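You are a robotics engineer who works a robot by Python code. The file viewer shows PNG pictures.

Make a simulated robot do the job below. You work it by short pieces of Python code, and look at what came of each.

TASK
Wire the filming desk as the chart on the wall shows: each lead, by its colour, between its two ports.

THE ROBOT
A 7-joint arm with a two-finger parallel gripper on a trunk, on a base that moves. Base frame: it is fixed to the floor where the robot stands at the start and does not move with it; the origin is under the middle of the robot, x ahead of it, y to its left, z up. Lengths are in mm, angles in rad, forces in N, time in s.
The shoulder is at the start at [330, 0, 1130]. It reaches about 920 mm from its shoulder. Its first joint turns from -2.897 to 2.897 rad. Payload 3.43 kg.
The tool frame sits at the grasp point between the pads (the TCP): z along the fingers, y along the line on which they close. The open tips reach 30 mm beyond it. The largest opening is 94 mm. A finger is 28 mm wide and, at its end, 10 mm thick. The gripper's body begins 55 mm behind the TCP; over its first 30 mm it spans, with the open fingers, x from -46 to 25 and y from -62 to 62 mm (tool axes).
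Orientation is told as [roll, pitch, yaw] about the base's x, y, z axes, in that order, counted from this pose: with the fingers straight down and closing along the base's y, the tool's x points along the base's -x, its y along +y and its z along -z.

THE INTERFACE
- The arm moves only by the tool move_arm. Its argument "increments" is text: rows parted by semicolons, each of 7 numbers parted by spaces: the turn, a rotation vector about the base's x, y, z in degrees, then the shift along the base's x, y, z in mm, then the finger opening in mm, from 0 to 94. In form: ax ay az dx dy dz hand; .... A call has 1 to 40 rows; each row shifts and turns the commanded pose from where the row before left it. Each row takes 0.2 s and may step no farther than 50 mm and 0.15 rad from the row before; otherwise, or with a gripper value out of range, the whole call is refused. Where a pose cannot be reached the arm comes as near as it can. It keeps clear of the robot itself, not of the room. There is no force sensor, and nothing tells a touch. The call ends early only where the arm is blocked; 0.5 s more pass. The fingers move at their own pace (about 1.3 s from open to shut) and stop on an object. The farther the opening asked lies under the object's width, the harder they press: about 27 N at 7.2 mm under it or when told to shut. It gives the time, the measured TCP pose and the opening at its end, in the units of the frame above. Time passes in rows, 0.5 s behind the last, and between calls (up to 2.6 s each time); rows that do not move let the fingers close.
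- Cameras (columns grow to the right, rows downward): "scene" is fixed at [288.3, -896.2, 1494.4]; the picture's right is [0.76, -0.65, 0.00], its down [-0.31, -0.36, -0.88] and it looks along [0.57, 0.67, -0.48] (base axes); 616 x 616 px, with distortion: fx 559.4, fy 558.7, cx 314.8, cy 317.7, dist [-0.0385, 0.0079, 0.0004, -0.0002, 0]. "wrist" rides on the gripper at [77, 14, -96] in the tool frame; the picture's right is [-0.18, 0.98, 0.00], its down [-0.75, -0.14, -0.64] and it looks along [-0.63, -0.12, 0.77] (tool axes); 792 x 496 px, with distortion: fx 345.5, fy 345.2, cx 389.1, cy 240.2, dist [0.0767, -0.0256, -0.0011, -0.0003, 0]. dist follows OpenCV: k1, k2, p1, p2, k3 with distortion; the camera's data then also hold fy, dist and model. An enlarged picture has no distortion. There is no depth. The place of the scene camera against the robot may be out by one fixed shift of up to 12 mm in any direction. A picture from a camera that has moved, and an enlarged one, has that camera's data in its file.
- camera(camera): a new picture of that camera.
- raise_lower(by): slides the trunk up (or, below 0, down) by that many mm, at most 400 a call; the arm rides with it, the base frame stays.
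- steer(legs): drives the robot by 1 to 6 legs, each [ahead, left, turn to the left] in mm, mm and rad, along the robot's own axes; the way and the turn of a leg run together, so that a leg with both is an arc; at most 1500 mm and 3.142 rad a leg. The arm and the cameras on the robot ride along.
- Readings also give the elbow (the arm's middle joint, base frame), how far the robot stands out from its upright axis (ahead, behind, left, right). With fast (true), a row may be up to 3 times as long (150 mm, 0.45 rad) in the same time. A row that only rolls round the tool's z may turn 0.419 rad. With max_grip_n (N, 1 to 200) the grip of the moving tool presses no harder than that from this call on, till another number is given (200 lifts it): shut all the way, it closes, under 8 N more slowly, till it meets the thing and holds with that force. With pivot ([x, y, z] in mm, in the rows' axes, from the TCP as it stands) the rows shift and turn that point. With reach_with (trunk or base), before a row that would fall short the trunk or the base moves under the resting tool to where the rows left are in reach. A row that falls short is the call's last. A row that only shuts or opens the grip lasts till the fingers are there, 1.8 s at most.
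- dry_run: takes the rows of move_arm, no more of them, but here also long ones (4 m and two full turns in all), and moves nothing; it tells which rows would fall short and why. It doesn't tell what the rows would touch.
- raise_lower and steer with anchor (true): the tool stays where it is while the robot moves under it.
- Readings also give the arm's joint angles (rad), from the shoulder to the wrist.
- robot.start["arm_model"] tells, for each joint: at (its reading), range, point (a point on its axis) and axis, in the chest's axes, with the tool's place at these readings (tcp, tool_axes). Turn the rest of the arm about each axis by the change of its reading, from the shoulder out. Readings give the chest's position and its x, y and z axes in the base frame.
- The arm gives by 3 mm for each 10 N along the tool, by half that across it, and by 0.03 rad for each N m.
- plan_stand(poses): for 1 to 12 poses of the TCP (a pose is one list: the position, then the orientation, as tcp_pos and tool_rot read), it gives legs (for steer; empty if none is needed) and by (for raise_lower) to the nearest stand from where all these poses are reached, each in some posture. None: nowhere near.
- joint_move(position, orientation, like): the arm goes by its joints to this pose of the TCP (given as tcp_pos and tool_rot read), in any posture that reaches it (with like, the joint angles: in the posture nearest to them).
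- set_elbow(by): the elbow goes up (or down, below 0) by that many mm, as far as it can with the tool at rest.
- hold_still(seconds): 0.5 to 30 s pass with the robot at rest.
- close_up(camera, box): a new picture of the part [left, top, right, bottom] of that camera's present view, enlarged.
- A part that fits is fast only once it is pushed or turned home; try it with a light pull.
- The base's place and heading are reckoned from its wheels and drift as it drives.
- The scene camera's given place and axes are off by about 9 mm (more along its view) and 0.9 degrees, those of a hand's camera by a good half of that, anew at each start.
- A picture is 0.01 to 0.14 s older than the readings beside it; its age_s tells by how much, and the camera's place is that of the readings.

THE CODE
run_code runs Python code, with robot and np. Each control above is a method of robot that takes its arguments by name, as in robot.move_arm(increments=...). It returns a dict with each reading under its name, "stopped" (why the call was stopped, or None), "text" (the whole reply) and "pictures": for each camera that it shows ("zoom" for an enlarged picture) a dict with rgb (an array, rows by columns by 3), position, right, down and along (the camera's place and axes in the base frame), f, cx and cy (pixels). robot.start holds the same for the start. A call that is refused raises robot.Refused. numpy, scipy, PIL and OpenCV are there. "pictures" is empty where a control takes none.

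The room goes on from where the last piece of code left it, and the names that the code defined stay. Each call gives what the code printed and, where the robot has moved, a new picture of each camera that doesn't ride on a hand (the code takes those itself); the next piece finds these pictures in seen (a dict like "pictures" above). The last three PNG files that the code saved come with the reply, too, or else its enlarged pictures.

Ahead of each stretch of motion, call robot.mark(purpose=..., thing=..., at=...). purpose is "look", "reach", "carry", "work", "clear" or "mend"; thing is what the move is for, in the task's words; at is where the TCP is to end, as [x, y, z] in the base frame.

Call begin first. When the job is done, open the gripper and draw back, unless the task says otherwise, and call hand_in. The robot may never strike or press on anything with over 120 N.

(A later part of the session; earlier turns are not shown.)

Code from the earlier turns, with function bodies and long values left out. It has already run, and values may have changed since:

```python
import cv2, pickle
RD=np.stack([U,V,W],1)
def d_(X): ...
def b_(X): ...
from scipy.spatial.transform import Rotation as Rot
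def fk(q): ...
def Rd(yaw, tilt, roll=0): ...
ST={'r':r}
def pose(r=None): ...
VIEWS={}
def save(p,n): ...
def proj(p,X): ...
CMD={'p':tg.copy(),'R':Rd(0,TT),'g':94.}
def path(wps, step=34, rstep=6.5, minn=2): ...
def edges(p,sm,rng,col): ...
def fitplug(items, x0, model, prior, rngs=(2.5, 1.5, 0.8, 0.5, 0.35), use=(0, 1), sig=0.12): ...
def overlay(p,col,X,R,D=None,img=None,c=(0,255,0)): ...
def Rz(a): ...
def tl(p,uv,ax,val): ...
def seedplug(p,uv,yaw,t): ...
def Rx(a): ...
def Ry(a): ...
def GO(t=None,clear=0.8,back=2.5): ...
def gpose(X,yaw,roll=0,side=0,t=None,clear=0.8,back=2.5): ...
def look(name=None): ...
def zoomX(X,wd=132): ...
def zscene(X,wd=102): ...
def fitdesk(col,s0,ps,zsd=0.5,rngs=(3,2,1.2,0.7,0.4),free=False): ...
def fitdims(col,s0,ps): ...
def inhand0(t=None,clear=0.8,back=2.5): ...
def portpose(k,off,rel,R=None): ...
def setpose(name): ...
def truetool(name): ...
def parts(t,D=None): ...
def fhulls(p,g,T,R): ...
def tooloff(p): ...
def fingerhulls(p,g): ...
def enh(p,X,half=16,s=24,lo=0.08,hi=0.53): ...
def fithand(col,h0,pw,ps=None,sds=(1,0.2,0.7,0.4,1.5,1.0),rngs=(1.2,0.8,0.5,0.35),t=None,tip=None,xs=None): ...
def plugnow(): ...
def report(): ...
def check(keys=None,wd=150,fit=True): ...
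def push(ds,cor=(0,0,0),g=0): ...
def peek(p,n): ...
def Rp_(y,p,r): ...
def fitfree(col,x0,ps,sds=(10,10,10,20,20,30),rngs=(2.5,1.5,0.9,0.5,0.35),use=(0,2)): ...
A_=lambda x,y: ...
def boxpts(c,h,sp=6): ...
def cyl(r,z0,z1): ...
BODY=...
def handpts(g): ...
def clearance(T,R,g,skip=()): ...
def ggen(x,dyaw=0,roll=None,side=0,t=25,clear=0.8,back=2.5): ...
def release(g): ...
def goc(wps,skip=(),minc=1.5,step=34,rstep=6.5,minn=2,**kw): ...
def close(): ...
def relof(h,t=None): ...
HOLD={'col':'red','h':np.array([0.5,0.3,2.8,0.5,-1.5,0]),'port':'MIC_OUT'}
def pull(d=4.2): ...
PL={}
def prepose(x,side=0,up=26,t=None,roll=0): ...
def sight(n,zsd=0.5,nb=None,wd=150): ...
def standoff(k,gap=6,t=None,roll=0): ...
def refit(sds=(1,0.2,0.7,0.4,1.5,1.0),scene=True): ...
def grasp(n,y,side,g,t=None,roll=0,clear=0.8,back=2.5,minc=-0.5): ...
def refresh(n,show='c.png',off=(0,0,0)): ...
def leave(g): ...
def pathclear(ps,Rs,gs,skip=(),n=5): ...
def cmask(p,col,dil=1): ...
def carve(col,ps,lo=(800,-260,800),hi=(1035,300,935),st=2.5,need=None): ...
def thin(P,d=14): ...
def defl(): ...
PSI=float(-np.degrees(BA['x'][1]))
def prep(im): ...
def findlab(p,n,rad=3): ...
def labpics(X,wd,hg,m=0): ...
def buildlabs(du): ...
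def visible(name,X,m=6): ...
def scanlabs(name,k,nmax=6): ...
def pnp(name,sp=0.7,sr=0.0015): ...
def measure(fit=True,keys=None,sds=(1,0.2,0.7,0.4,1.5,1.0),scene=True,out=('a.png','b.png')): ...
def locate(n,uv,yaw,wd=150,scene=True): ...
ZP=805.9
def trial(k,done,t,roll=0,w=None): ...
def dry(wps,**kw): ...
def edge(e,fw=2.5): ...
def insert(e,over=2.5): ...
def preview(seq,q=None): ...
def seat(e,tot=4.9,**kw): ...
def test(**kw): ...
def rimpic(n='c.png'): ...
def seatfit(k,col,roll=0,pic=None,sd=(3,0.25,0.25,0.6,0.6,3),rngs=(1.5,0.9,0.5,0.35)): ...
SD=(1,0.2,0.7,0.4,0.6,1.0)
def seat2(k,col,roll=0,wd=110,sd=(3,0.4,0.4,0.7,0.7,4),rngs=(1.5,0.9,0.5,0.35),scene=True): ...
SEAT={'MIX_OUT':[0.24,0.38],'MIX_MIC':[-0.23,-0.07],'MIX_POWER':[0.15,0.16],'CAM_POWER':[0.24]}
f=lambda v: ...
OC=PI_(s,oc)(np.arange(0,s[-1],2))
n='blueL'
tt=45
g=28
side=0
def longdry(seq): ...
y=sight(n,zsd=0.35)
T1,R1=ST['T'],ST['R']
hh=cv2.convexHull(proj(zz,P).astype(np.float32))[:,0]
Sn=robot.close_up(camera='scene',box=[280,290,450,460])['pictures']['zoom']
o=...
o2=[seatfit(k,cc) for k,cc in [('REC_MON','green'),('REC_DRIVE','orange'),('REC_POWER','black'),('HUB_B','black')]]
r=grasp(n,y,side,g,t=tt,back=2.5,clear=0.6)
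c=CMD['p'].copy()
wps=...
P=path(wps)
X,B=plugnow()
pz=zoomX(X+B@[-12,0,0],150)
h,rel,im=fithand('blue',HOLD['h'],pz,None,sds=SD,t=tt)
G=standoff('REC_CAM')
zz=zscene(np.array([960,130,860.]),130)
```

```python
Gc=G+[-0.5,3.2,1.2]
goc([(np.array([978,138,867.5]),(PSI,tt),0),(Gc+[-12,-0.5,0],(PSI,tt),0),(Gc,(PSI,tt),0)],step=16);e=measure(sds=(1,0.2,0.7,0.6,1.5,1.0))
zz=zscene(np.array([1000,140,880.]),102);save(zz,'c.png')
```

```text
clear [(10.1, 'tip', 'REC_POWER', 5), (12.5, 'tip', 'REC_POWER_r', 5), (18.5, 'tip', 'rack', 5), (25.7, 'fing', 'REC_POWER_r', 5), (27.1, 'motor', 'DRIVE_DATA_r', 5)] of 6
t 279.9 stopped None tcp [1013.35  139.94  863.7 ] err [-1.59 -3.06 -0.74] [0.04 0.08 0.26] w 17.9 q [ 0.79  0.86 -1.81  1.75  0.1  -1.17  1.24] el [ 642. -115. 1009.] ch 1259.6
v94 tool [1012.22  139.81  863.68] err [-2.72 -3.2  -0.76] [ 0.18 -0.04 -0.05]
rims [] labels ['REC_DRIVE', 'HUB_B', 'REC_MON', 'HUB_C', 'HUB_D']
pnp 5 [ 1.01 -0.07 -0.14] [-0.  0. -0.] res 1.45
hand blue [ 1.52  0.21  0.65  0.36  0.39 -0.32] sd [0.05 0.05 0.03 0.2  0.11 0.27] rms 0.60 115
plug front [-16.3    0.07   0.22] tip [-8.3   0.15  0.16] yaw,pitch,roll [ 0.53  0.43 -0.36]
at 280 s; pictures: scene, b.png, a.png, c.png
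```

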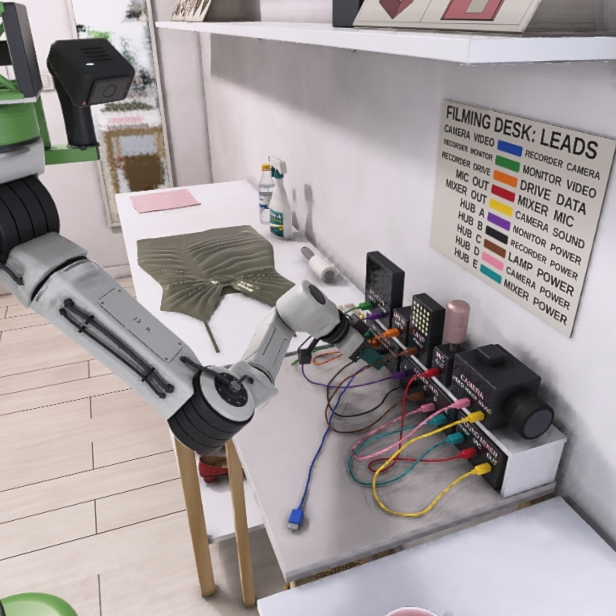

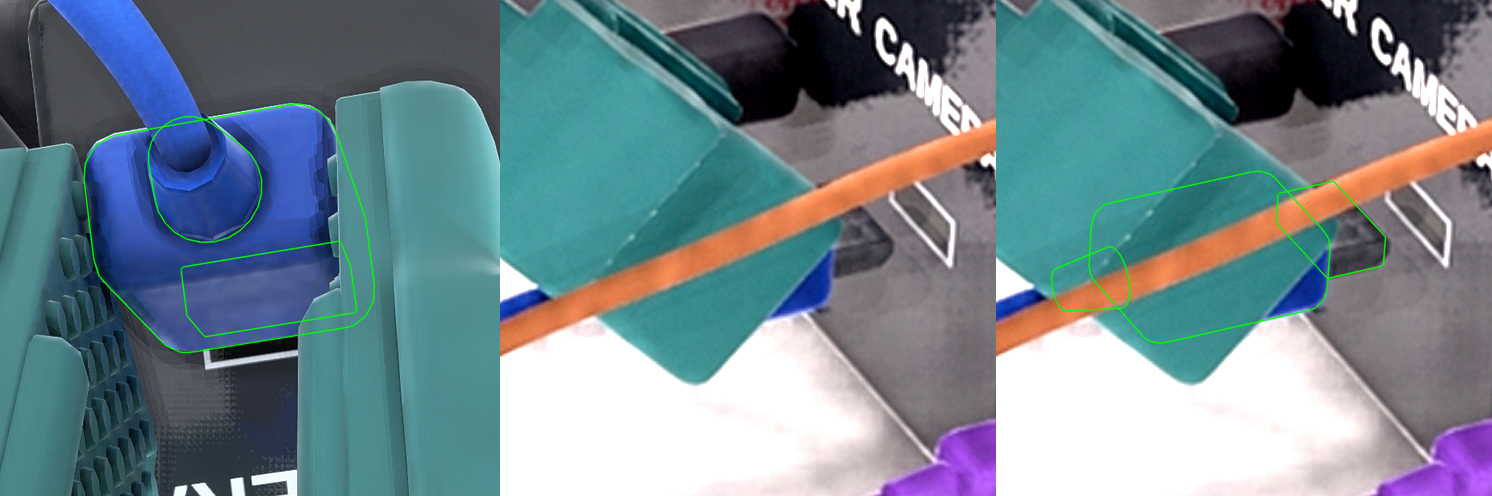

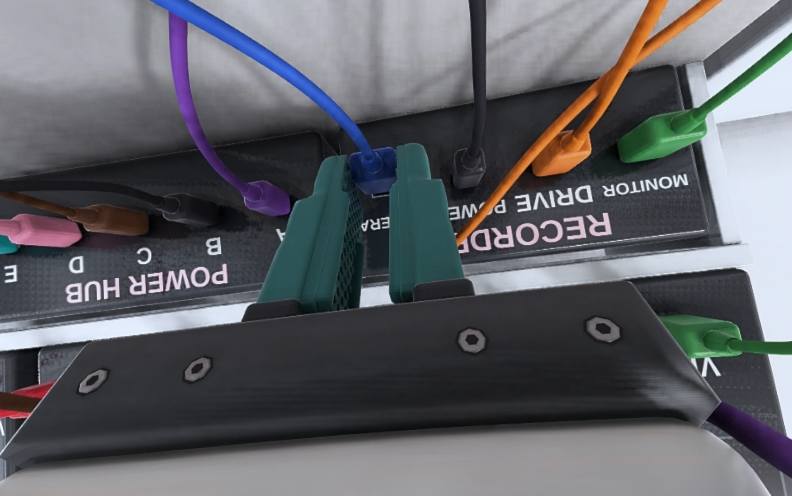

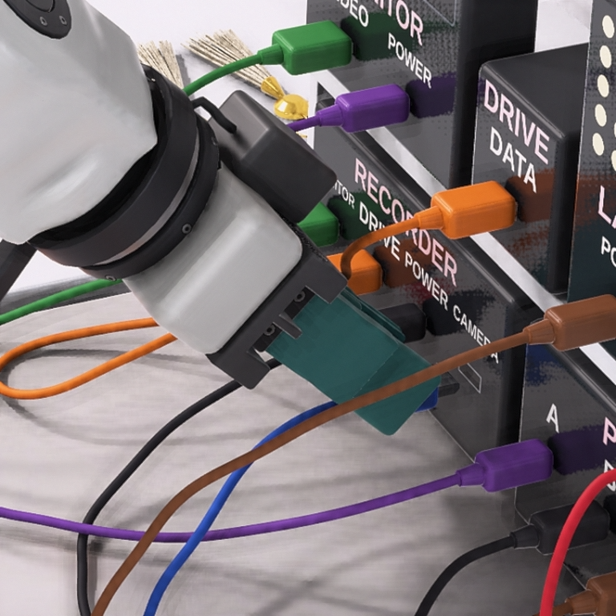

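```python
SD2=(1,0.2,0.7,0.6,1.5,1.0);e=seat(e,tot=6.4,sds=SD2)
zz=zscene(np.array([1000,140,880.]),102);save(zz,'d.png')
```

```text
t 281.5 stopped None tcp [1030.59  141.56  863.6 ] err [-5.31 -1.5  -0.66] [-0.09  0.94  0.08] w 17.9 q [ 0.75  0.88 -1.77  1.69  0.14 -1.15  1.22] el [ 655. -109. 1015.] ch 1259.7
v95 tool [1029.26  140.    863.95] err [-6.65 -3.06 -0.31] [ 0.01 -0.86 -0.15]
rims [] labels ['REC_DRIVE', 'HUB_B', 'REC_MON', 'HUB_C', 'HUB_D']
pnp 5 [ 0.93 -0.11 -0.01] [ 0.05 -0.01  0.09] res 1.33
hand blue [ 1.31  0.23  0.64  0.47  0.47 -0.39] sd [0.06 0.06 0.04 0.22 0.12 0.27] rms 0.51 117
plug front [0.1  0.22 0.12] tip [ 8.1   0.3  -0.06] yaw,pitch,roll [ 0.57  1.33 -0.48]
deflection 5.7 with standoff grip [0.32 0.21 0.13]
t 282.1 stopped None tcp [1030.22  141.43  863.1 ] err [ 1.22 -1.57 -1.16] [-0.04  0.14  0.12] w 17.9 q [ 0.75  0.87 -1.77  1.69  0.12 -1.15  1.22] el [ 654. -109. 1015.] ch 1259.5
v96 tool [1028.76  138.76  863.28] err [-0.24 -4.24 -0.97] [ 0.12 -0.07  0.05]
rims [] labels ['REC_DRIVE', 'HUB_B', 'REC_MON', 'HUB_C', 'HUB_D']
pnp 5 [1.12 1.31 0.08] [-0.14 -0.01 -0.  ] res 1.87
hand blue [ 1.39  0.23  0.65  0.44  0.5  -0.3 ] sd [0.06 0.06 0.04 0.25 0.13 0.29] rms 0.57 114
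plug front [0.21 0.17 0.1 ] tip [8.2  0.25 0.02] yaw,pitch,roll [ 0.56  0.56 -0.39]
deflection -0.9
HELD REC_CAM
at 282 s; pictures: scene, b.png, c.png, d.png
```

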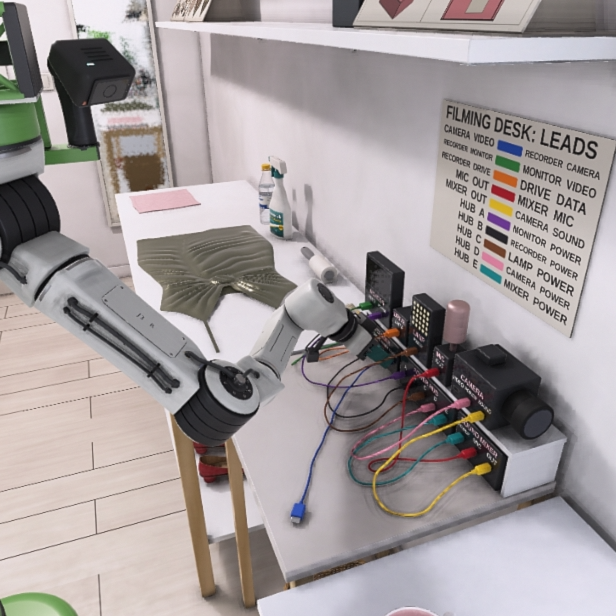

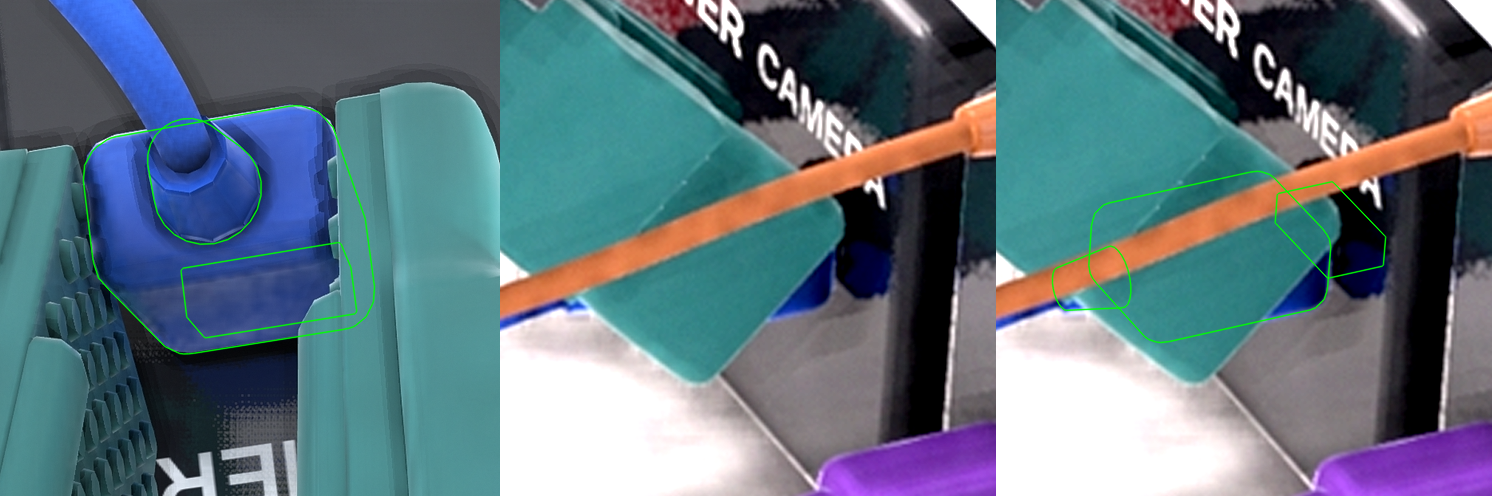

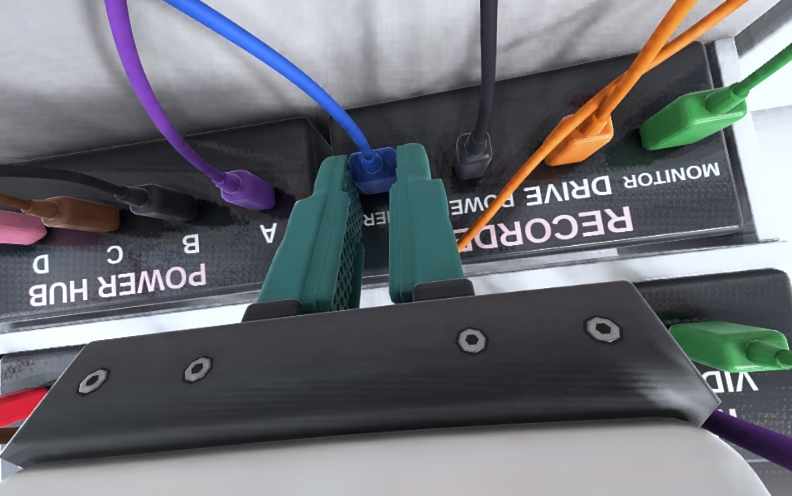

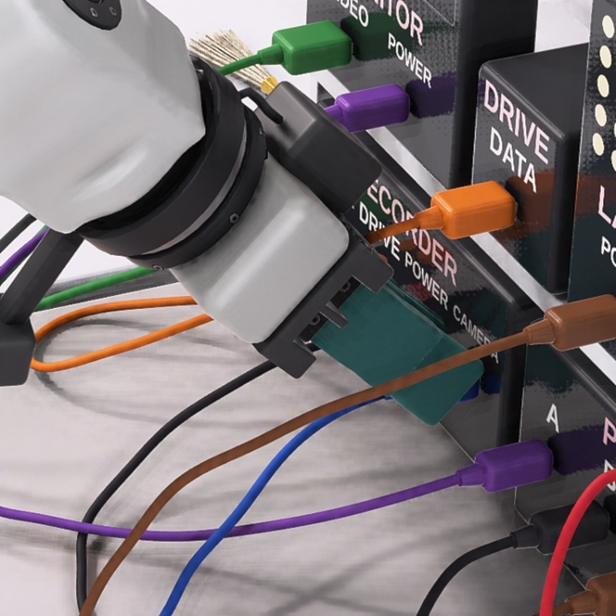

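```python
z=robot.close_up(camera='scene',box=[247,461,349,563])['pictures']['zoom'];save(z,'a.png')
zz=robot.close_up(camera='scene',box=[270,340,470,540])['pictures']['zoom'];save(zz,'b.png')
m=cmask(z,'blue',0) if False else None
```

```text
at 282 s; pictures: a.png, b.png
```

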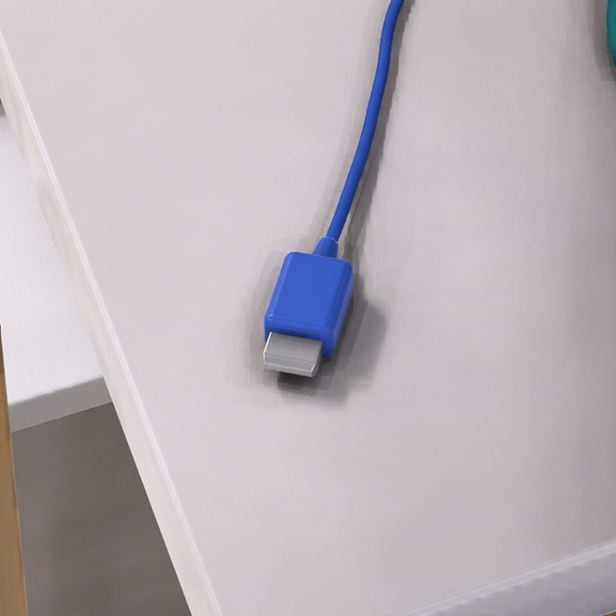

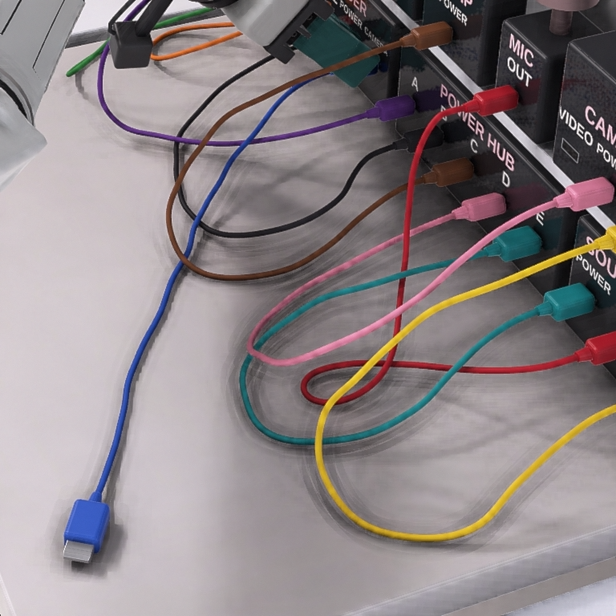

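```python
s0=seedplug(z,(310,302),-127,'h');print(s0)
x,ims=fitdesk('blue',s0,[z],zsd=0.05);save(ims[0],'a.png');n='blueR';PL[n]=x[:3].copy();x=PL[n]
c=CMD['p'].copy();g=28
for t2 in (25,20):
    pre=prepose(x,0,t=t2);print(pre)
    wps=[(c+[-22,0,18],(PSI,tt),27),(np.array([955,136,922.]),(-2,43),27),(np.array([885,70,965.]),(-32,36),g),(np.array([805,-60,945.]),(-92,t2+3),g),(pre+[6,10,22],(x[2]+4,t2),g),(pre,(x[2],t2),g)]
    P=path(wps,step=38);print(len(P[0]));print(preview(list(zip(P[0],P[1])))[[0,5,10,15,20,-1]]);pathclear(*P,skip=('REC_CAM',))
    dry(wps+[(gpose((x[0],x[1],ZP),x[2],0,0,t2),(x[2],t2),g)],step=38)
```

```text
[ 746.48 -162.4  -127.  ]
fit blue [ 746.67 -163.42 -123.09  805.89    0.     -0.16] sd [0.05 0.09 0.11 0.05 0.24 0.25] rms 0.50 110
[ 767.35 -131.69  859.81]
23
[[ 0.77  0.87 -1.78  1.75  0.11 -1.19  1.23]
 [ 0.91  0.82 -1.75  2.2   0.15 -1.8   1.37]
 [ 0.94  0.68 -1.61  2.24  0.13 -2.22  1.66]
 [ 1.    0.55 -1.44  2.18  0.09 -2.41  1.91]
 [ 1.16  0.39 -1.31  2.02  0.01 -2.37  2.13]
 [ 1.22  0.35 -1.31  1.95 -0.02 -2.3   2.16]]
clear [(11.4, 'tip', 'REC_POWER', 0), (13.0, 'tip', 'REC_POWER_r', 0), (14.8, 'tip', 'rack', 0), (22.0, 'fing', 'DRIVE_DATA_r', 0), (23.5, 'tip', 'drive', 0)] of 23
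every row is in reach
[ 766.28 -133.33  859.68]
24
[[ 0.77  0.87 -1.78  1.74  0.11 -1.19  1.23]
 [ 0.91  0.82 -1.76  2.2   0.15 -1.77  1.36]
 [ 0.93  0.69 -1.6   2.24  0.16 -2.2   1.64]
 [ 0.99  0.55 -1.4   2.2   0.16 -2.39  1.87]
 [ 1.13  0.4  -1.26  2.1   0.09 -2.38  2.08]
 [ 1.24  0.32 -1.26  1.98  0.01 -2.27  2.13]]
clear [(11.5, 'tip', 'REC_POWER', 0), (13.3, 'tip', 'REC_POWER_r', 0), (14.4, 'tip', 'rack', 0), (22.0, 'fing', 'DRIVE_DATA_r', 0), (23.5, 'tip', 'drive', 0)] of 24
every row is in reach
at 282 s; pictures: scene, a.png
```

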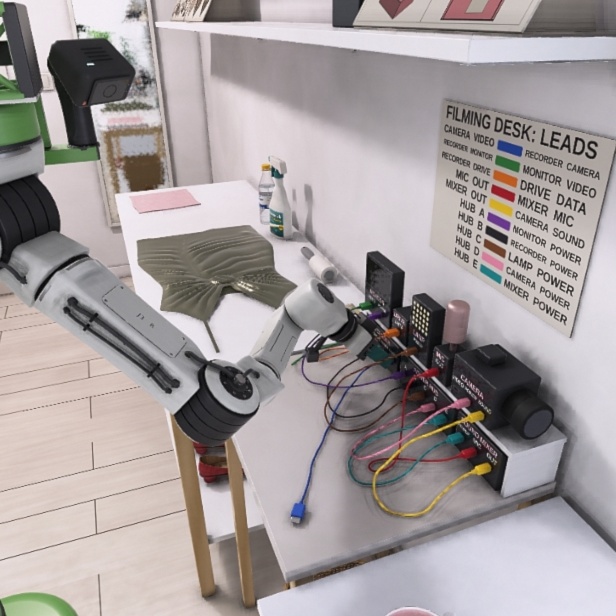

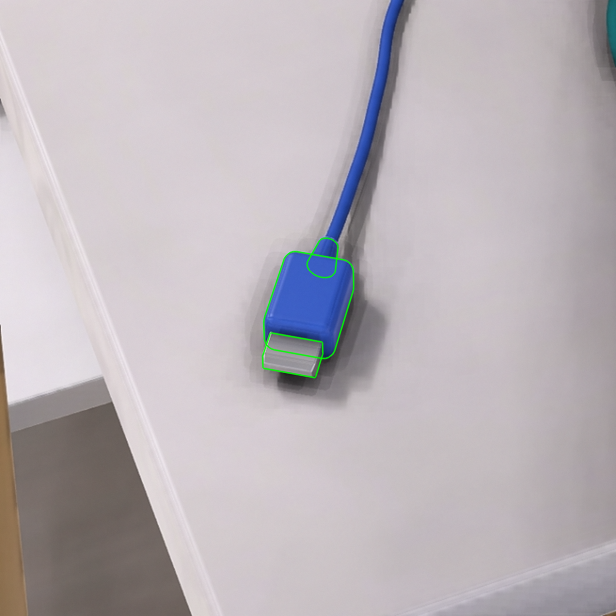

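```python
RNG=np.array(robot.start['arm_model']['range'])
def selfmotion(p,R,q0,n=70,st=0.06):
    ch=d_(ST['r']['chest position']);Rc=RD.T@np.array(ST['r']['chest axes']).T;pp=Rc.T@(p-ch);RR=Rc.T@R
    def conv(q):
        for k in range(15):
            t,Rr,pts,axs=fk(q);e=np.r_[(pp-t)/300,Rot.from_matrix(RR@Rr.T).as_rotvec()]
            J=np.vstack([np.cross(axs,t-pts).T/300,axs.T]);q=q+J.T@np.linalg.solve(J@J.T+1e-5*np.eye(6),e)
        return q,J,pts
    out=[]
    for sg in (-1,1):
        q,J,pts=conv(np.array(q0));nv=np.linalg.svd(J)[2][-1];nv=nv*np.sign(nv[1])*sg;o=[]
        for i in range(n):
            o.append((q.copy(),(ch+pts@Rc.T)));q,J,pts=conv(q+nv*st);m=np.linalg.svd(J)[2][-1];nv=m*np.sign(m@nv)
        out=out+o if sg>0 else o[::-1]
    return out
q0=preview(list(zip(P[0],P[1])))[-1]
for t2 in (25,15):
    print('tilt',t2)
    for q,pts in selfmotion(gpose((x[0],x[1],ZP),x[2],0,0,t2),Rd(x[2],t2),q0)[::5]:
        ok=((q>RNG[:,0])&(q<RNG[:,1])).all();print('OK ' if ok else '   ',q,'elbow',pts[3].round(),'wrist',pts[5].round())
```

```text
tilt 25
OK  [-1.46 -0.22  2.27  2.24 -0.46  1.42  0.78] elbow [ 744.  221. 1167.] wrist [ 809.  -68. 1020.]
OK  [-1.53 -0.35  2.13  2.23 -0.32  1.25  0.76] elbow [ 722.  233. 1123.] wrist [ 809.  -68. 1020.]
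OK  [-1.59 -0.5   2.    2.23 -0.18  1.07  0.77] elbow [ 695.  236. 1079.] wrist [ 809.  -68. 1020.]
OK  [-1.64 -0.65  1.87  2.24 -0.06  0.9   0.8 ] elbow [ 665.  229. 1035.] wrist [ 809.  -68. 1020.]
OK  [-1.68 -0.81  1.74  2.25  0.07  0.74  0.86] elbow [635. 212. 995.] wrist [ 809.  -68. 1020.]
OK  [-1.69 -0.96  1.6   2.26  0.2   0.58  0.93] elbow [605. 187. 962.] wrist [ 809.  -68. 1020.]
OK  [-1.67 -1.1   1.44  2.28  0.33  0.45  1.02] elbow [579. 156. 936.] wrist [ 809.  -68. 1020.]
    [-1.6  -1.22  1.26  2.29  0.46  0.34  1.11] elbow [558. 125. 919.] wrist [ 809.  -68. 1020.]
    [-1.48 -1.31  1.05  2.31  0.56  0.26  1.2 ] elbow [543.  98. 909.] wrist [ 809.  -68. 1020.]
    [-1.32 -1.37  0.83  2.32  0.64  0.21  1.26] elbow [533.  78. 904.] wrist [ 809.  -68. 1020.]
    [-1.14 -1.4   0.61  2.33  0.7   0.18  1.31] elbow [526.  63. 901.] wrist [ 809.  -68. 1020.]
    [-0.95 -1.42  0.39  2.34  0.75  0.15  1.35] elbow [521.  51. 900.] wrist [ 809.  -68. 1020.]
    [-0.76 -1.43  0.17  2.35  0.79  0.13  1.39] elbow [517.  41. 899.] wrist [ 809.  -68. 1020.]
    [-0.56 -1.44 -0.06  2.36  0.83  0.12  1.43] elbow [514.  32. 899.] wrist [ 809.  -68. 1020.]
    [-0.4  -1.43 -0.23  2.36  0.86  0.1   1.45] elbow [511.  24. 899.] wrist [ 809.  -68. 1020.]
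    [-0.21 -1.42 -0.45  2.37  0.91  0.09  1.49] elbow [508.  14. 899.] wrist [ 809.  -68. 1020.]
    [-0.02 -1.41 -0.67  2.38  0.96  0.07  1.54] elbow [504.   2. 900.] wrist [ 809.  -68. 1020.]
    [ 0.16 -1.38 -0.89  2.4   1.03  0.05  1.6 ] elbow [500. -14. 901.] wrist [ 809.  -68. 1020.]
    [ 0.32 -1.32 -1.1   2.42  1.12  0.03  1.68] elbow [495. -35. 905.] wrist [ 809.  -68. 1020.]
    [ 0.44 -1.25 -1.29  2.44  1.25  0.02  1.8 ] elbow [490. -63. 912.] wrist [ 809.  -68. 1020.]
OK  [ 0.52 -1.14 -1.45  2.48  1.41  0.01  1.95] elbow [486. -97. 925.] wrist [ 809.  -68. 1020.]
OK  [ 0.55 -1.02 -1.57  2.51  1.58  0.03  2.11] elbow [ 485. -135.  945.] wrist [ 809.  -68. 1020.]
OK  [ 0.55 -0.88 -1.67  2.55  1.76  0.08  2.28] elbow [ 489. -173.  973.] wrist [ 809.  -68. 1020.]
    [ 0.53 -0.73 -1.75  2.57  1.93  0.17  2.43] elbow [ 498. -209. 1008.] wrist [ 809.  -68. 1020.]
    [ 0.49 -0.57 -1.84  2.6   2.08  0.28  2.57] elbow [ 515. -240. 1052.] wrist [ 809.  -68. 1020.]
    [ 0.43 -0.41 -1.92  2.61  2.21  0.43  2.69] elbow [ 538. -262. 1101.] wrist [ 809.  -68. 1020.]
    [ 0.35 -0.25 -2.02  2.62  2.32  0.59  2.79] elbow [ 567. -272. 1153.] wrist [ 809.  -68. 1020.]
    [ 0.26 -0.1  -2.13  2.63  2.41  0.77  2.87] elbow [ 600. -268. 1205.] wrist [ 809.  -68. 1020.]
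tilt 15
    [ 56.37 -43.86 -37.24  -7.12 -28.14 -15.96   5.27] elbow [ 689. -191. 1347.] wrist [ 789.  -99. 1031.]
    [ 56.46 -43.91 -37.08  -7.11 -28.32 -15.84   5.33] elbow [ 663. -222. 1327.] wrist [ 789.  -99. 1031.]
    [ 56.56 -43.97 -36.9   -7.11 -28.49 -15.7    5.36] elbow [ 634. -250. 1300.] wrist [ 789.  -99. 1031.]
    [ 56.65 -44.06 -36.73  -7.11 -28.65 -15.56   5.36] elbow [ 602. -272. 1264.] wrist [ 789.  -99. 1031.]
    [ 56.73 -44.16 -36.57  -7.11 -28.8  -15.42   5.34] elbow [ 570. -285. 1222.] wrist [ 789.  -99. 1031.]
    [ 56.8  -44.27 -36.4   -7.12 -28.95 -15.27   5.3 ] elbow [ 540. -288. 1175.] wrist [ 789.  -99. 1031.]
    [ 56.86 -44.39 -36.24  -7.13 -29.11 -15.14   5.23] elbow [ 513. -281. 1127.] wrist [ 789.  -99. 1031.]
    [ 56.9  -44.52 -36.08  -7.14 -29.26 -15.02   5.15] elbow [ 491. -263. 1079.] wrist [ 789.  -99. 1031.]
    [ 56.92 -44.65 -35.93  -7.16 -29.43 -14.91   5.05] elbow [ 476. -237. 1034.] wrist [ 789.  -99. 1031.]
    [ 56.92 -44.77 -35.76  -7.19 -29.59 -14.82   4.93] elbow [ 466. -204.  995.] wrist [ 789.  -99. 1031.]
    [ 56.9  -44.89 -35.6   -7.21 -29.76 -14.75   4.81] elbow [ 462. -167.  963.] wrist [ 789.  -99. 1031.]
    [ 56.84 -44.99 -35.41  -7.24 -29.91 -14.71   4.69] elbow [ 464. -129.  938.] wrist [ 789.  -99. 1031.]
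    [ 56.75 -45.08 -35.22  -7.26 -30.06 -14.68   4.57] elbow [469. -93. 921.] wrist [ 789.  -99. 1031.]
    [ 56.63 -45.14 -35.01  -7.29 -30.18 -14.67   4.47] elbow [477. -60. 909.] wrist [ 789.  -99. 1031.]
    [ 11.28 -19.06 -12.21   1.32  -0.21  -2.19   6.11] elbow [  64.  152. 1277.] wrist [ 350.   41. 1430.]
    [ 11.09 -20.14  51.41   2.38  57.24 -12.32   1.13] elbow [549. 100. 912.] wrist [ 789.  -99. 1031.]
    [ 11.   -20.03  51.6    2.36  57.12 -12.25   1.02] elbow [570. 128. 925.] wrist [ 789.  -99. 1031.]
    [ 10.95 -19.89  51.76   2.34  56.99 -12.14   0.9 ] elbow [597. 159. 946.] wrist [ 789.  -99. 1031.]
    [ 10.95 -19.74  51.91   2.32  56.86 -12.01   0.8 ] elbow [628. 185. 976.] wrist [ 789.  -99. 1031.]
    [ 10.97 -19.59  52.04   2.31  56.73 -11.86   0.7 ] elbow [ 660.  205. 1014.] wrist [ 789.  -99. 1031.]
    [ 11.01 -19.43  52.16   2.3   56.61 -11.7    0.63] elbow [ 692.  216. 1057.] wrist [ 789.  -99. 1031.]
    [ 11.07 -19.27  52.29   2.29  56.49 -11.53   0.57] elbow [ 722.  216. 1103.] wrist [ 789.  -99. 1031.]
    [ 11.14 -19.12  52.42   2.28  56.37 -11.35   0.53] elbow [ 747.  206. 1151.] wrist [ 789.  -99. 1031.]
    [ 11.22 -18.98  52.55   2.28  56.25 -11.18   0.51] elbow [ 767.  186. 1196.] wrist [ 789.  -99. 1031.]
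    [ 11.31 -18.86  52.69   2.28  56.12 -11.01   0.53] elbow [ 781.  159. 1237.] wrist [ 789.  -99. 1031.]
    [ 11.41 -18.76  52.84   2.29  55.97 -10.85   0.58] elbow [ 789.  129. 1270.] wrist [ 789.  -99. 1031.]
    [ 11.49 -18.69  52.97   2.3   55.79 -10.72   0.68] elbow [ 792.  102. 1294.] wrist [ 789.  -99. 1031.]
    [ 11.56 -18.64  53.08   2.33  55.59 -10.62   0.83] elbow [ 792.   80. 1311.] wrist [ 789.  -99. 1031.]
at 282 s; pictures: none, as the robot has not moved
```

```python
def selfmotion(p,R,q0,n=50,st=0.06):
    ch=d_(ST['r']['chest position']);Rc=RD.T@np.array(ST['r']['chest axes']).T;pp=Rc.T@(p-ch);RR=Rc.T@R
    def conv(q):
        for k in range(60):
            t,Rr,pts,axs=fk(q);e=np.r_[(pp-t)/300,Rot.from_matrix(RR@Rr.T).as_rotvec()]
            J=np.vstack([np.cross(axs,t-pts).T/300,axs.T]);d=J.T@np.linalg.solve(J@J.T+1e-4*np.eye(6),e);q=q+d*min(1,0.08/max(np.abs(d).max(),1e-9))
            if np.abs(e).max()<1e-5: break
        return q,J,pts
    out=[]
    for sg in (-1,1):
        q,J,pts=conv(np.array(q0));nv=np.linalg.svd(J)[2][-1];nv=nv*np.sign(nv[1])*sg;o=[]
        for i in range(n):
            o.append((q.copy(),(ch+pts@Rc.T)));q,J,pts=conv(q+nv*st);m=np.linalg.svd(J)[2][-1];nv=m*np.sign(m@nv)
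        out=out+o if sg>0 else o[::-1]
    return out
print(q0,x)
q0=np.array([1.22,0.35,-1.31,1.95,-0.02,-2.3,2.16])
for lab,p_,R_ in [('pick',gpose((x[0],x[1],ZP),x[2],0,0,25),Rd(x[2],25)),('mid',np.array([805,-60,945.]),Rd(-92,28))]:
    print(lab)
    for q,pts in selfmotion(p_,R_,q0)[::5]:
        ok=((q>RNG[:,0])&(q<RNG[:,1])).all();print('OK ' if ok else '   ',q,'elbow',pts[3].round(),'wrist',pts[5].round())
```

```text
[ 1.24  0.32 -1.26  1.98  0.01 -2.27  2.13] [ 746.67 -163.42 -123.09]
pick
    [ 0.03 -1.38 -0.46  2.5  -2.33 -1.89  4.3 ] elbow [496. -11. 900.] wrist [ 809.  -67. 1020.]
    [ 0.21 -1.34 -0.68  2.49 -2.26 -1.87  4.37] elbow [492. -29. 903.] wrist [ 809.  -67. 1020.]
    [ 0.36 -1.28 -0.88  2.47 -2.15 -1.86  4.46] elbow [489. -54. 909.] wrist [ 809.  -67. 1020.]
    [ 0.45 -1.18 -1.05  2.44 -2.01 -1.85  4.6 ] elbow [486. -87. 921.] wrist [ 809.  -67. 1020.]
    [ 0.5  -1.07 -1.18  2.4  -1.83 -1.86  4.76] elbow [ 487. -123.  938.] wrist [ 809.  -67. 1020.]
    [ 0.51 -0.94 -1.3   2.36 -1.65 -1.89  4.92] elbow [ 491. -157.  961.] wrist [ 809.  -67. 1020.]
    [ 0.5  -0.81 -1.4   2.33 -1.48 -1.95  5.08] elbow [ 499. -190.  989.] wrist [ 809.  -67. 1020.]
    [ 0.47 -0.68 -1.51  2.29 -1.3  -2.04  5.23] elbow [ 512. -218. 1022.] wrist [ 809.  -67. 1020.]
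    [ 0.43 -0.54 -1.62  2.27 -1.14 -2.15  5.36] elbow [ 529. -241. 1060.] wrist [ 809.  -67. 1020.]
    [ 0.37 -0.4  -1.74  2.24 -0.99 -2.27  5.48] elbow [ 550. -258. 1102.] wrist [ 809.  -67. 1020.]
    [ 0.32 -0.29 -1.84  2.23 -0.87 -2.39  5.55] elbow [ 570. -265. 1137.] wrist [ 809.  -67. 1020.]
    [ 0.24 -0.15 -1.98  2.22 -0.74 -2.54  5.63] elbow [ 598. -264. 1181.] wrist [ 809.  -67. 1020.]
    [ 0.15 -0.03 -2.12  2.21 -0.61 -2.7   5.69] elbow [ 627. -254. 1223.] wrist [ 809.  -67. 1020.]
    [ 0.05  0.08 -2.27  2.2  -0.49 -2.87  5.73] elbow [ 657. -235. 1260.] wrist [ 809.  -67. 1020.]
    [-0.07  0.18 -2.43  2.2  -0.37 -3.03  5.74] elbow [ 685. -209. 1291.] wrist [ 809.  -67. 1020.]
    [-0.19  0.25 -2.6   2.2  -0.24 -3.19  5.74] elbow [ 710. -177. 1315.] wrist [ 809.  -67. 1020.]
    [-0.32  0.3  -2.77  2.21 -0.11 -3.34  5.7 ] elbow [ 731. -142. 1332.] wrist [ 809.  -67. 1020.]
    [-0.44  0.33 -2.93  2.22  0.05 -3.48  5.64] elbow [ 749. -108. 1342.] wrist [ 809.  -67. 1020.]
    [-0.55  0.35 -3.08  2.23  0.22 -3.59  5.54] elbow [ 761.  -76. 1347.] wrist [ 809.  -67. 1020.]
    [-0.64  0.35 -3.21  2.26  0.41 -3.69  5.4 ] elbow [ 770.  -49. 1349.] wrist [ 809.  -67. 1020.]
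mid
    [-0.09 -1.2  -0.65  2.72 -2.29 -1.66  3.99] elbow [548. -43. 922.] wrist [ 808.   36. 1126.]
    [ 0.03 -1.12 -0.81  2.69 -2.14 -1.64  4.13] elbow [551. -73. 934.] wrist [ 808.   36. 1126.]
    [ 0.11 -1.03 -0.94  2.66 -1.97 -1.64  4.29] elbow [ 556. -104.  950.] wrist [ 808.   36. 1126.]
    [ 0.16 -0.92 -1.06  2.62 -1.79 -1.66  4.46] elbow [ 563. -134.  970.] wrist [ 808.   36. 1126.]
    [ 0.19 -0.81 -1.16  2.58 -1.61 -1.7   4.64] elbow [ 572. -162.  995.] wrist [ 808.   36. 1126.]
    [ 0.2  -0.7  -1.26  2.55 -1.43 -1.76  4.81] elbow [ 582. -187. 1025.] wrist [ 808.   36. 1126.]
    [ 0.2  -0.57 -1.36  2.52 -1.26 -1.85  4.97] elbow [ 594. -210. 1061.] wrist [ 808.   36. 1126.]
    [ 0.19 -0.43 -1.47  2.49 -1.1  -1.96  5.11] elbow [ 608. -228. 1102.] wrist [ 808.   36. 1126.]
    [ 0.16 -0.28 -1.58  2.47 -0.95 -2.09  5.23] elbow [ 625. -239. 1150.] wrist [ 808.   36. 1126.]
    [ 0.11 -0.13 -1.7   2.46 -0.82 -2.24  5.33] elbow [ 642. -240. 1200.] wrist [ 808.   36. 1126.]
    [ 0.07 -0.01 -1.81  2.45 -0.73 -2.38  5.4 ] elbow [ 657. -234. 1242.] wrist [ 808.   36. 1126.]
    [-0.    0.14 -1.94  2.44 -0.62 -2.55  5.46] elbow [ 676. -217. 1291.] wrist [ 808.   36. 1126.]
    [-0.09  0.28 -2.09  2.43 -0.52 -2.72  5.51] elbow [ 693. -191. 1336.] wrist [ 808.   36. 1126.]
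    [-0.2   0.39 -2.25  2.43 -0.43 -2.89  5.53] elbow [ 708. -157. 1374.] wrist [ 808.   36. 1126.]
    [-0.32  0.49 -2.42  2.43 -0.33 -3.05  5.54] elbow [ 720. -118. 1404.] wrist [ 808.   36. 1126.]
    [-0.46  0.56 -2.6   2.43 -0.24 -3.21  5.53] elbow [ 730.  -77. 1426.] wrist [ 808.   36. 1126.]
    [-0.6   0.61 -2.79  2.44 -0.13 -3.35  5.5 ] elbow [ 737.  -37. 1440.] wrist [ 808.   36. 1126.]
    [-0.74  0.64 -2.97  2.44 -0.01 -3.48  5.44] elbow [ 741.    2. 1448.] wrist [ 808.   36. 1126.]
    [-0.87  0.65 -3.14  2.45  0.13 -3.6   5.35] elbow [ 743.   37. 1450.] wrist [ 808.   36. 1126.]
    [-0.98  0.64 -3.3   2.47  0.29 -3.71  5.22] elbow [ 744.   66. 1450.] wrist [ 808.   36. 1126.]
at 282 s; pictures: none, as the robot has not moved
```

```python
q0=np.array(robot.start['arm_model']['at'])
print(preview([(pose()[0],pose()[1])]),ST['r']['joint angles'])
qs=np.array([1.22,0.35,-1.31,1.95,-0.02,-2.3,2.16])
for lab,p_,R_ in [('pick',gpose((x[0],x[1],ZP),x[2],0,0,25),Rd(x[2],25)),('mid',np.array([805,-60,945.]),Rd(-92,28))]:
    print(lab)
    for q,pts in selfmotion(p_,R_,qs)[::5]:
        ok=((q>RNG[:,0])&(q<RNG[:,1])).all();print('OK ' if ok else '   ',q,'elbow',pts[3].round(),'wrist',pts[5].round())
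```

```text
[[ 0.75  0.87 -1.77  1.69  0.12 -1.14  1.23]] [0.754, 0.871, -1.773, 1.693, 0.122, -1.145, 1.223]
pick
    [-0.48  0.24  0.78  1.78 -0.65 -2.01  1.61] elbow [536.  85. 906.] wrist [ 809.  -68. 1020.]
    [-0.31  0.2   0.56  1.79 -0.58 -2.05  1.67] elbow [529.  69. 902.] wrist [ 809.  -68. 1020.]
    [-0.13  0.17  0.34  1.8  -0.53 -2.07  1.71] elbow [523.  56. 900.] wrist [ 809.  -68. 1020.]
    [ 0.07  0.16  0.12  1.81 -0.49 -2.1   1.75] elbow [519.  45. 899.] wrist [ 809.  -68. 1020.]
    [ 0.26  0.15 -0.1   1.82 -0.45 -2.11  1.79] elbow [515.  35. 899.] wrist [ 809.  -68. 1020.]
    [ 0.46  0.15 -0.32  1.83 -0.41 -2.13  1.82] elbow [512.  26. 899.] wrist [ 809.  -68. 1020.]
    [ 0.65  0.16 -0.54  1.84 -0.36 -2.15  1.86] elbow [508.  16. 899.] wrist [ 809.  -68. 1020.]
    [ 0.84  0.18 -0.76  1.85 -0.31 -2.16  1.9 ] elbow [505.   4. 899.] wrist [ 809.  -68. 1020.]
    [ 1.02  0.21 -0.98  1.86 -0.25 -2.18  1.96] elbow [501. -10. 901.] wrist [ 809.  -68. 1020.]
    [ 1.19  0.25 -1.2   1.88 -0.16 -2.2   2.04] elbow [496. -30. 904.] wrist [ 809.  -68. 1020.]
    [ 1.3   0.31 -1.36  1.9  -0.07 -2.22  2.13] elbow [492. -51. 909.] wrist [ 809.  -68. 1020.]
    [ 1.39  0.4  -1.53  1.93  0.08 -2.23  2.26] elbow [487. -83. 919.] wrist [ 809.  -68. 1020.]
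    [ 1.44  0.52 -1.66  1.96  0.25 -2.22  2.42] elbow [ 485. -120.  936.] wrist [ 809.  -68. 1020.]
    [ 1.45  0.65 -1.76  2.    0.43 -2.18  2.59] elbow [ 487. -158.  961.] wrist [ 809.  -68. 1020.]
    [ 1.44  0.8  -1.85  2.03  0.6  -2.11  2.75] elbow [ 494. -195.  993.] wrist [ 809.  -68. 1020.]
OK  [ 1.41  0.95 -1.94  2.05  0.76 -2.01  2.89] elbow [ 508. -229. 1034.] wrist [ 809.  -68. 1020.]
    [ 1.35  1.11 -2.02  2.07  0.9  -1.87  3.02] elbow [ 528. -254. 1081.] wrist [ 809.  -68. 1020.]
    [ 1.28  1.27 -2.12  2.09  1.01 -1.71  3.12] elbow [ 555. -269. 1133.] wrist [ 809.  -68. 1020.]
    [ 1.19  1.43 -2.22  2.09  1.11 -1.54  3.21] elbow [ 587. -271. 1185.] wrist [ 809.  -68. 1020.]
    [ 1.09  1.57 -2.34  2.1   1.19 -1.36  3.29] elbow [ 621. -260. 1234.] wrist [ 809.  -68. 1020.]
mid
    [-0.57  0.34  0.6   1.99 -0.82 -2.11  1.11] elbow [562. 120. 920.] wrist [ 808.   36. 1126.]
    [-0.4   0.3   0.39  2.   -0.75 -2.16  1.18] elbow [559.  98. 915.] wrist [ 808.   36. 1126.]
    [-0.22  0.27  0.17  2.01 -0.68 -2.21  1.24] elbow [557.  80. 912.] wrist [ 808.   36. 1126.]
    [-0.04  0.26 -0.05  2.02 -0.62 -2.24  1.29] elbow [555.  63. 911.] wrist [ 808.   36. 1126.]
    [ 0.15  0.26 -0.27  2.03 -0.56 -2.28  1.35] elbow [554.  47. 911.] wrist [ 808.   36. 1126.]
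    [ 0.33  0.27 -0.48  2.04 -0.49 -2.31  1.41] elbow [553.  30. 911.] wrist [ 808.   36. 1126.]
    [ 0.51  0.29 -0.7   2.06 -0.41 -2.34  1.49] elbow [552.  12. 912.] wrist [ 808.   36. 1126.]
    [ 0.68  0.32 -0.9   2.08 -0.32 -2.37  1.58] elbow [552.  -9. 915.] wrist [ 808.   36. 1126.]
    [ 0.82  0.38 -1.1   2.1  -0.21 -2.4   1.69] elbow [552. -33. 921.] wrist [ 808.   36. 1126.]
    [ 0.95  0.44 -1.27  2.13 -0.06 -2.42  1.82] elbow [552. -61. 930.] wrist [ 808.   36. 1126.]
    [ 1.02  0.51 -1.39  2.16  0.07 -2.43  1.95] elbow [554. -85. 940.] wrist [ 808.   36. 1126.]
    [ 1.09  0.61 -1.5   2.19  0.24 -2.43  2.12] elbow [ 557. -117.  957.] wrist [ 808.   36. 1126.]
    [ 1.13  0.72 -1.6   2.23  0.43 -2.4   2.29] elbow [ 563. -150.  981.] wrist [ 808.   36. 1126.]
    [ 1.15  0.86 -1.68  2.26  0.61 -2.34  2.46] elbow [ 571. -182. 1013.] wrist [ 808.   36. 1126.]
    [ 1.16  1.   -1.76  2.28  0.77 -2.24  2.62] elbow [ 583. -212. 1055.] wrist [ 808.   36. 1126.]
    [ 1.14  1.17 -1.84  2.3   0.92 -2.11  2.75] elbow [ 599. -235. 1106.] wrist [ 808.   36. 1126.]
OK  [ 1.1   1.34 -1.92  2.31  1.03 -1.95  2.86] elbow [ 618. -247. 1163.] wrist [ 808.   36. 1126.]
OK  [ 1.05  1.52 -2.01  2.32  1.13 -1.77  2.95] elbow [ 639. -247. 1224.] wrist [ 808.   36. 1126.]
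    [ 0.97  1.68 -2.12  2.32  1.2  -1.58  3.02] elbow [ 660. -232. 1282.] wrist [ 808.   36. 1126.]
    [ 0.88  1.84 -2.24  2.33  1.25 -1.39  3.08] elbow [ 680. -205. 1335.] wrist [ 808.   36. 1126.]
at 282 s; pictures: none, as the robot has not moved
```

```python
def window(p_,R_,qs):
    o=[(q,pts) for q,pts in selfmotion(p_,R_,qs,n=45) if ((q>RNG[:,0]+0.03)&(q<RNG[:,1]-0.03)).all()]
    return (np.round([min(q[1] for q,_ in o),max(q[1] for q,_ in o)],2),len(o),round(min(p[3][2] for _,p in o))) if o else None
for t2 in (20,15,12):
    rel=relof(np.array([0.2,0.2,0.2,0.4,0,0]),t2);R=Rd(PSI,t2);T=portpose('CAM_VIDEO',0,rel,R)
    print(t2,T.round(1),clearance(T,R,18)[:5],'pick window',window(gpose((x[0],x[1],ZP),x[2],0,0,t2),Rd(x[2],t2),np.array([1.4,0.95,-1.94,2.05,0.76,-2,2.89])),window(prepose(x,0,t=t2),Rd(x[2],t2),np.array([1.4,0.95,-1.94,2.05,0.76,-2,2.89])))
t2=17;pre=prepose(x,0,t=t2)
wps=[(c+[-22,0,18],(PSI,tt),27),(np.array([955,136,922.]),(-1,41),27),(np.array([905,55,962.]),(-20,29),g),(np.array([845,-70,948.]),(-62,19),g),(np.array([785,-124,900.]),(-108,t2),g),(pre,(x[2],t2),g)]
P=path(wps,step=38);print(len(P[0]));Q=preview(list(zip(P[0],P[1])));pathclear(*P,skip=('REC_CAM',))
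for i in range(0,len(Q),3): print(i,Q[i],window(P[0][i],P[1][i],Q[i]))
dry(wps+[(gpose((x[0],x[1],ZP),x[2],0,0,t2),(x[2],t2),g)],step=38)
```

```text
20 [1040.4  -89.   944.7] [(2.7, 'tip', 'camera'), (10.6, 'fing', 'camera'), (10.9, 'motor', 'mic'), (12.1, 'tip', 'mic'), (12.3, 'fing', 'mic')] pick window (array([0.92, 1.08]), 7, 1024) (array([1.02, 1.05]), 2, 1055)
15 [1042.6  -89.   944.3] [(2.7, 'tip', 'camera'), (8.3, 'fing', 'camera'), (10.4, 'fing', 'mic'), (10.8, 'motor', 'mic'), (12.1, 'tip', 'mic')] pick window (array([0.81, 1.14]), 12, 996) (array([0.91, 1.12]), 8, 1025)
12 [1043.9  -89.   943.9] [(2.7, 'tip', 'camera'), (6.9, 'fing', 'camera'), (9.4, 'fing', 'mic'), (9.6, 'rail', 'mic'), (10.8, 'motor', 'mic')] pick window (array([0.77, 1.17]), 14, 986) (array([0.87, 1.15]), 10, 1014)
24
clear [(11.5, 'tip', 'REC_POWER', 0), (13.2, 'tip', 'REC_POWER_r', 0), (14.6, 'tip', 'rack', 0), (22.0, 'fing', 'DRIVE_DATA_r', 0), (23.5, 'tip', 'drive', 0)] of 24
0 [ 0.77  0.87 -1.78  1.74  0.11 -1.19  1.23] (array([0.28, 1.62]), 72, 914)
3 [ 0.9   0.88 -1.78  2.11  0.23 -1.53  1.23] (array([0.23, 1.87]), 77, 906)
6 [ 0.99  0.86 -1.65  2.23  0.42 -1.87  1.35] (array([0.29, 2.05]), 61, 915)
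9 [ 1.09  0.79 -1.57  2.24  0.47 -2.03  1.49] (array([0.89, 2.08]), 38, 1024)
12 [ 1.17  0.72 -1.5   2.22  0.47 -2.14  1.65] (array([1.  , 2.09]), 35, 1056)
15 [ 1.22  0.64 -1.46  2.19  0.41 -2.23  1.84] (array([1.06, 2.03]), 31, 1074)
18 [ 1.27  0.54 -1.42  2.15  0.33 -2.29  2.02] (array([1.07, 1.86]), 25, 1075)
21 [ 1.34  0.43 -1.41  2.07  0.22 -2.28  2.2 ] (array([1.  , 1.24]), 8, 1050)
every row is in reach
at 282 s; pictures: scene
```

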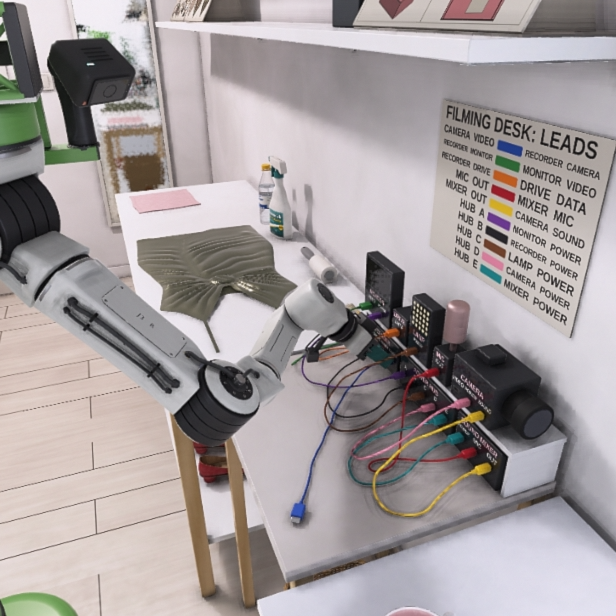

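```python
t2=15;pre=prepose(x,0,t=t2)
wps=[(c+[-20,-0.5,15],(PSI,tt),27),(np.array([962,138,902.]),(0,43),27),(np.array([912,75,956.]),(-16,30),g),(np.array([848,-65,950.]),(-60,18),g),(np.array([785,-124,900.]),(-108,t2),g),(pre,(x[2],t2),g)]
dry(wps+[(gpose((x[0],x[1],ZP),x[2],0,0,t2),(x[2],t2),g)],step=36)
leave(27)
robot.mark(purpose='reach',thing='free plug of the blue lead',at=list(b_(pre)))
goc(wps,skip=('REC_CAM',),step=36);y=sight(n)
Sn=robot.close_up(camera='scene',box=[280,290,450,460])['pictures']['zoom'];save(Sn,'c.png')
```

```text
every row is in reach
t 283.0 stopped None tcp [1028.48  139.12  864.9 ] err [-1.51 -3.88  0.64] [ 0.   -0.03  0.22] w 27.0 q [ 0.76  0.87 -1.77  1.7   0.12 -1.15  1.22] el [ 650. -106. 1017.] ch 1259.7
clear [(6.3, 'tip', 'REC_POWER', 0), (8.1, 'tip', 'REC_POWER_r', 0), (13.4, 'tip', 'rack', 0), (21.7, 'fing', 'DRIVE_DATA_r', 0), (23.2, 'tip', 'drive', 0)] of 24
t 288.3 stopped None tcp [ 763.41 -140.18  858.7 ] err [-1.71 -5.07 -0.6 ] [-0.09 -0.01 -0.04] w 27.0 q [ 1.46  1.11 -1.94  2.16  0.93 -1.81  2.94] el [ 496. -262. 1082.] ch 1259.1
v97 tool [ 765.28 -138.81  859.31] err [ 0.16 -3.7   0.01] [-0.14  0.05  0.02]
fit blue [ 748.38 -162.22 -123.46  806.3    -0.2     0.02] sd [0.09 0.1  0.1  0.15 0.26 0.24] rms 0.47 127
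tool-relative; was [ 746.67 -163.42 -123.09]
at 288 s; pictures: scene, a.png, b.png, c.png
```

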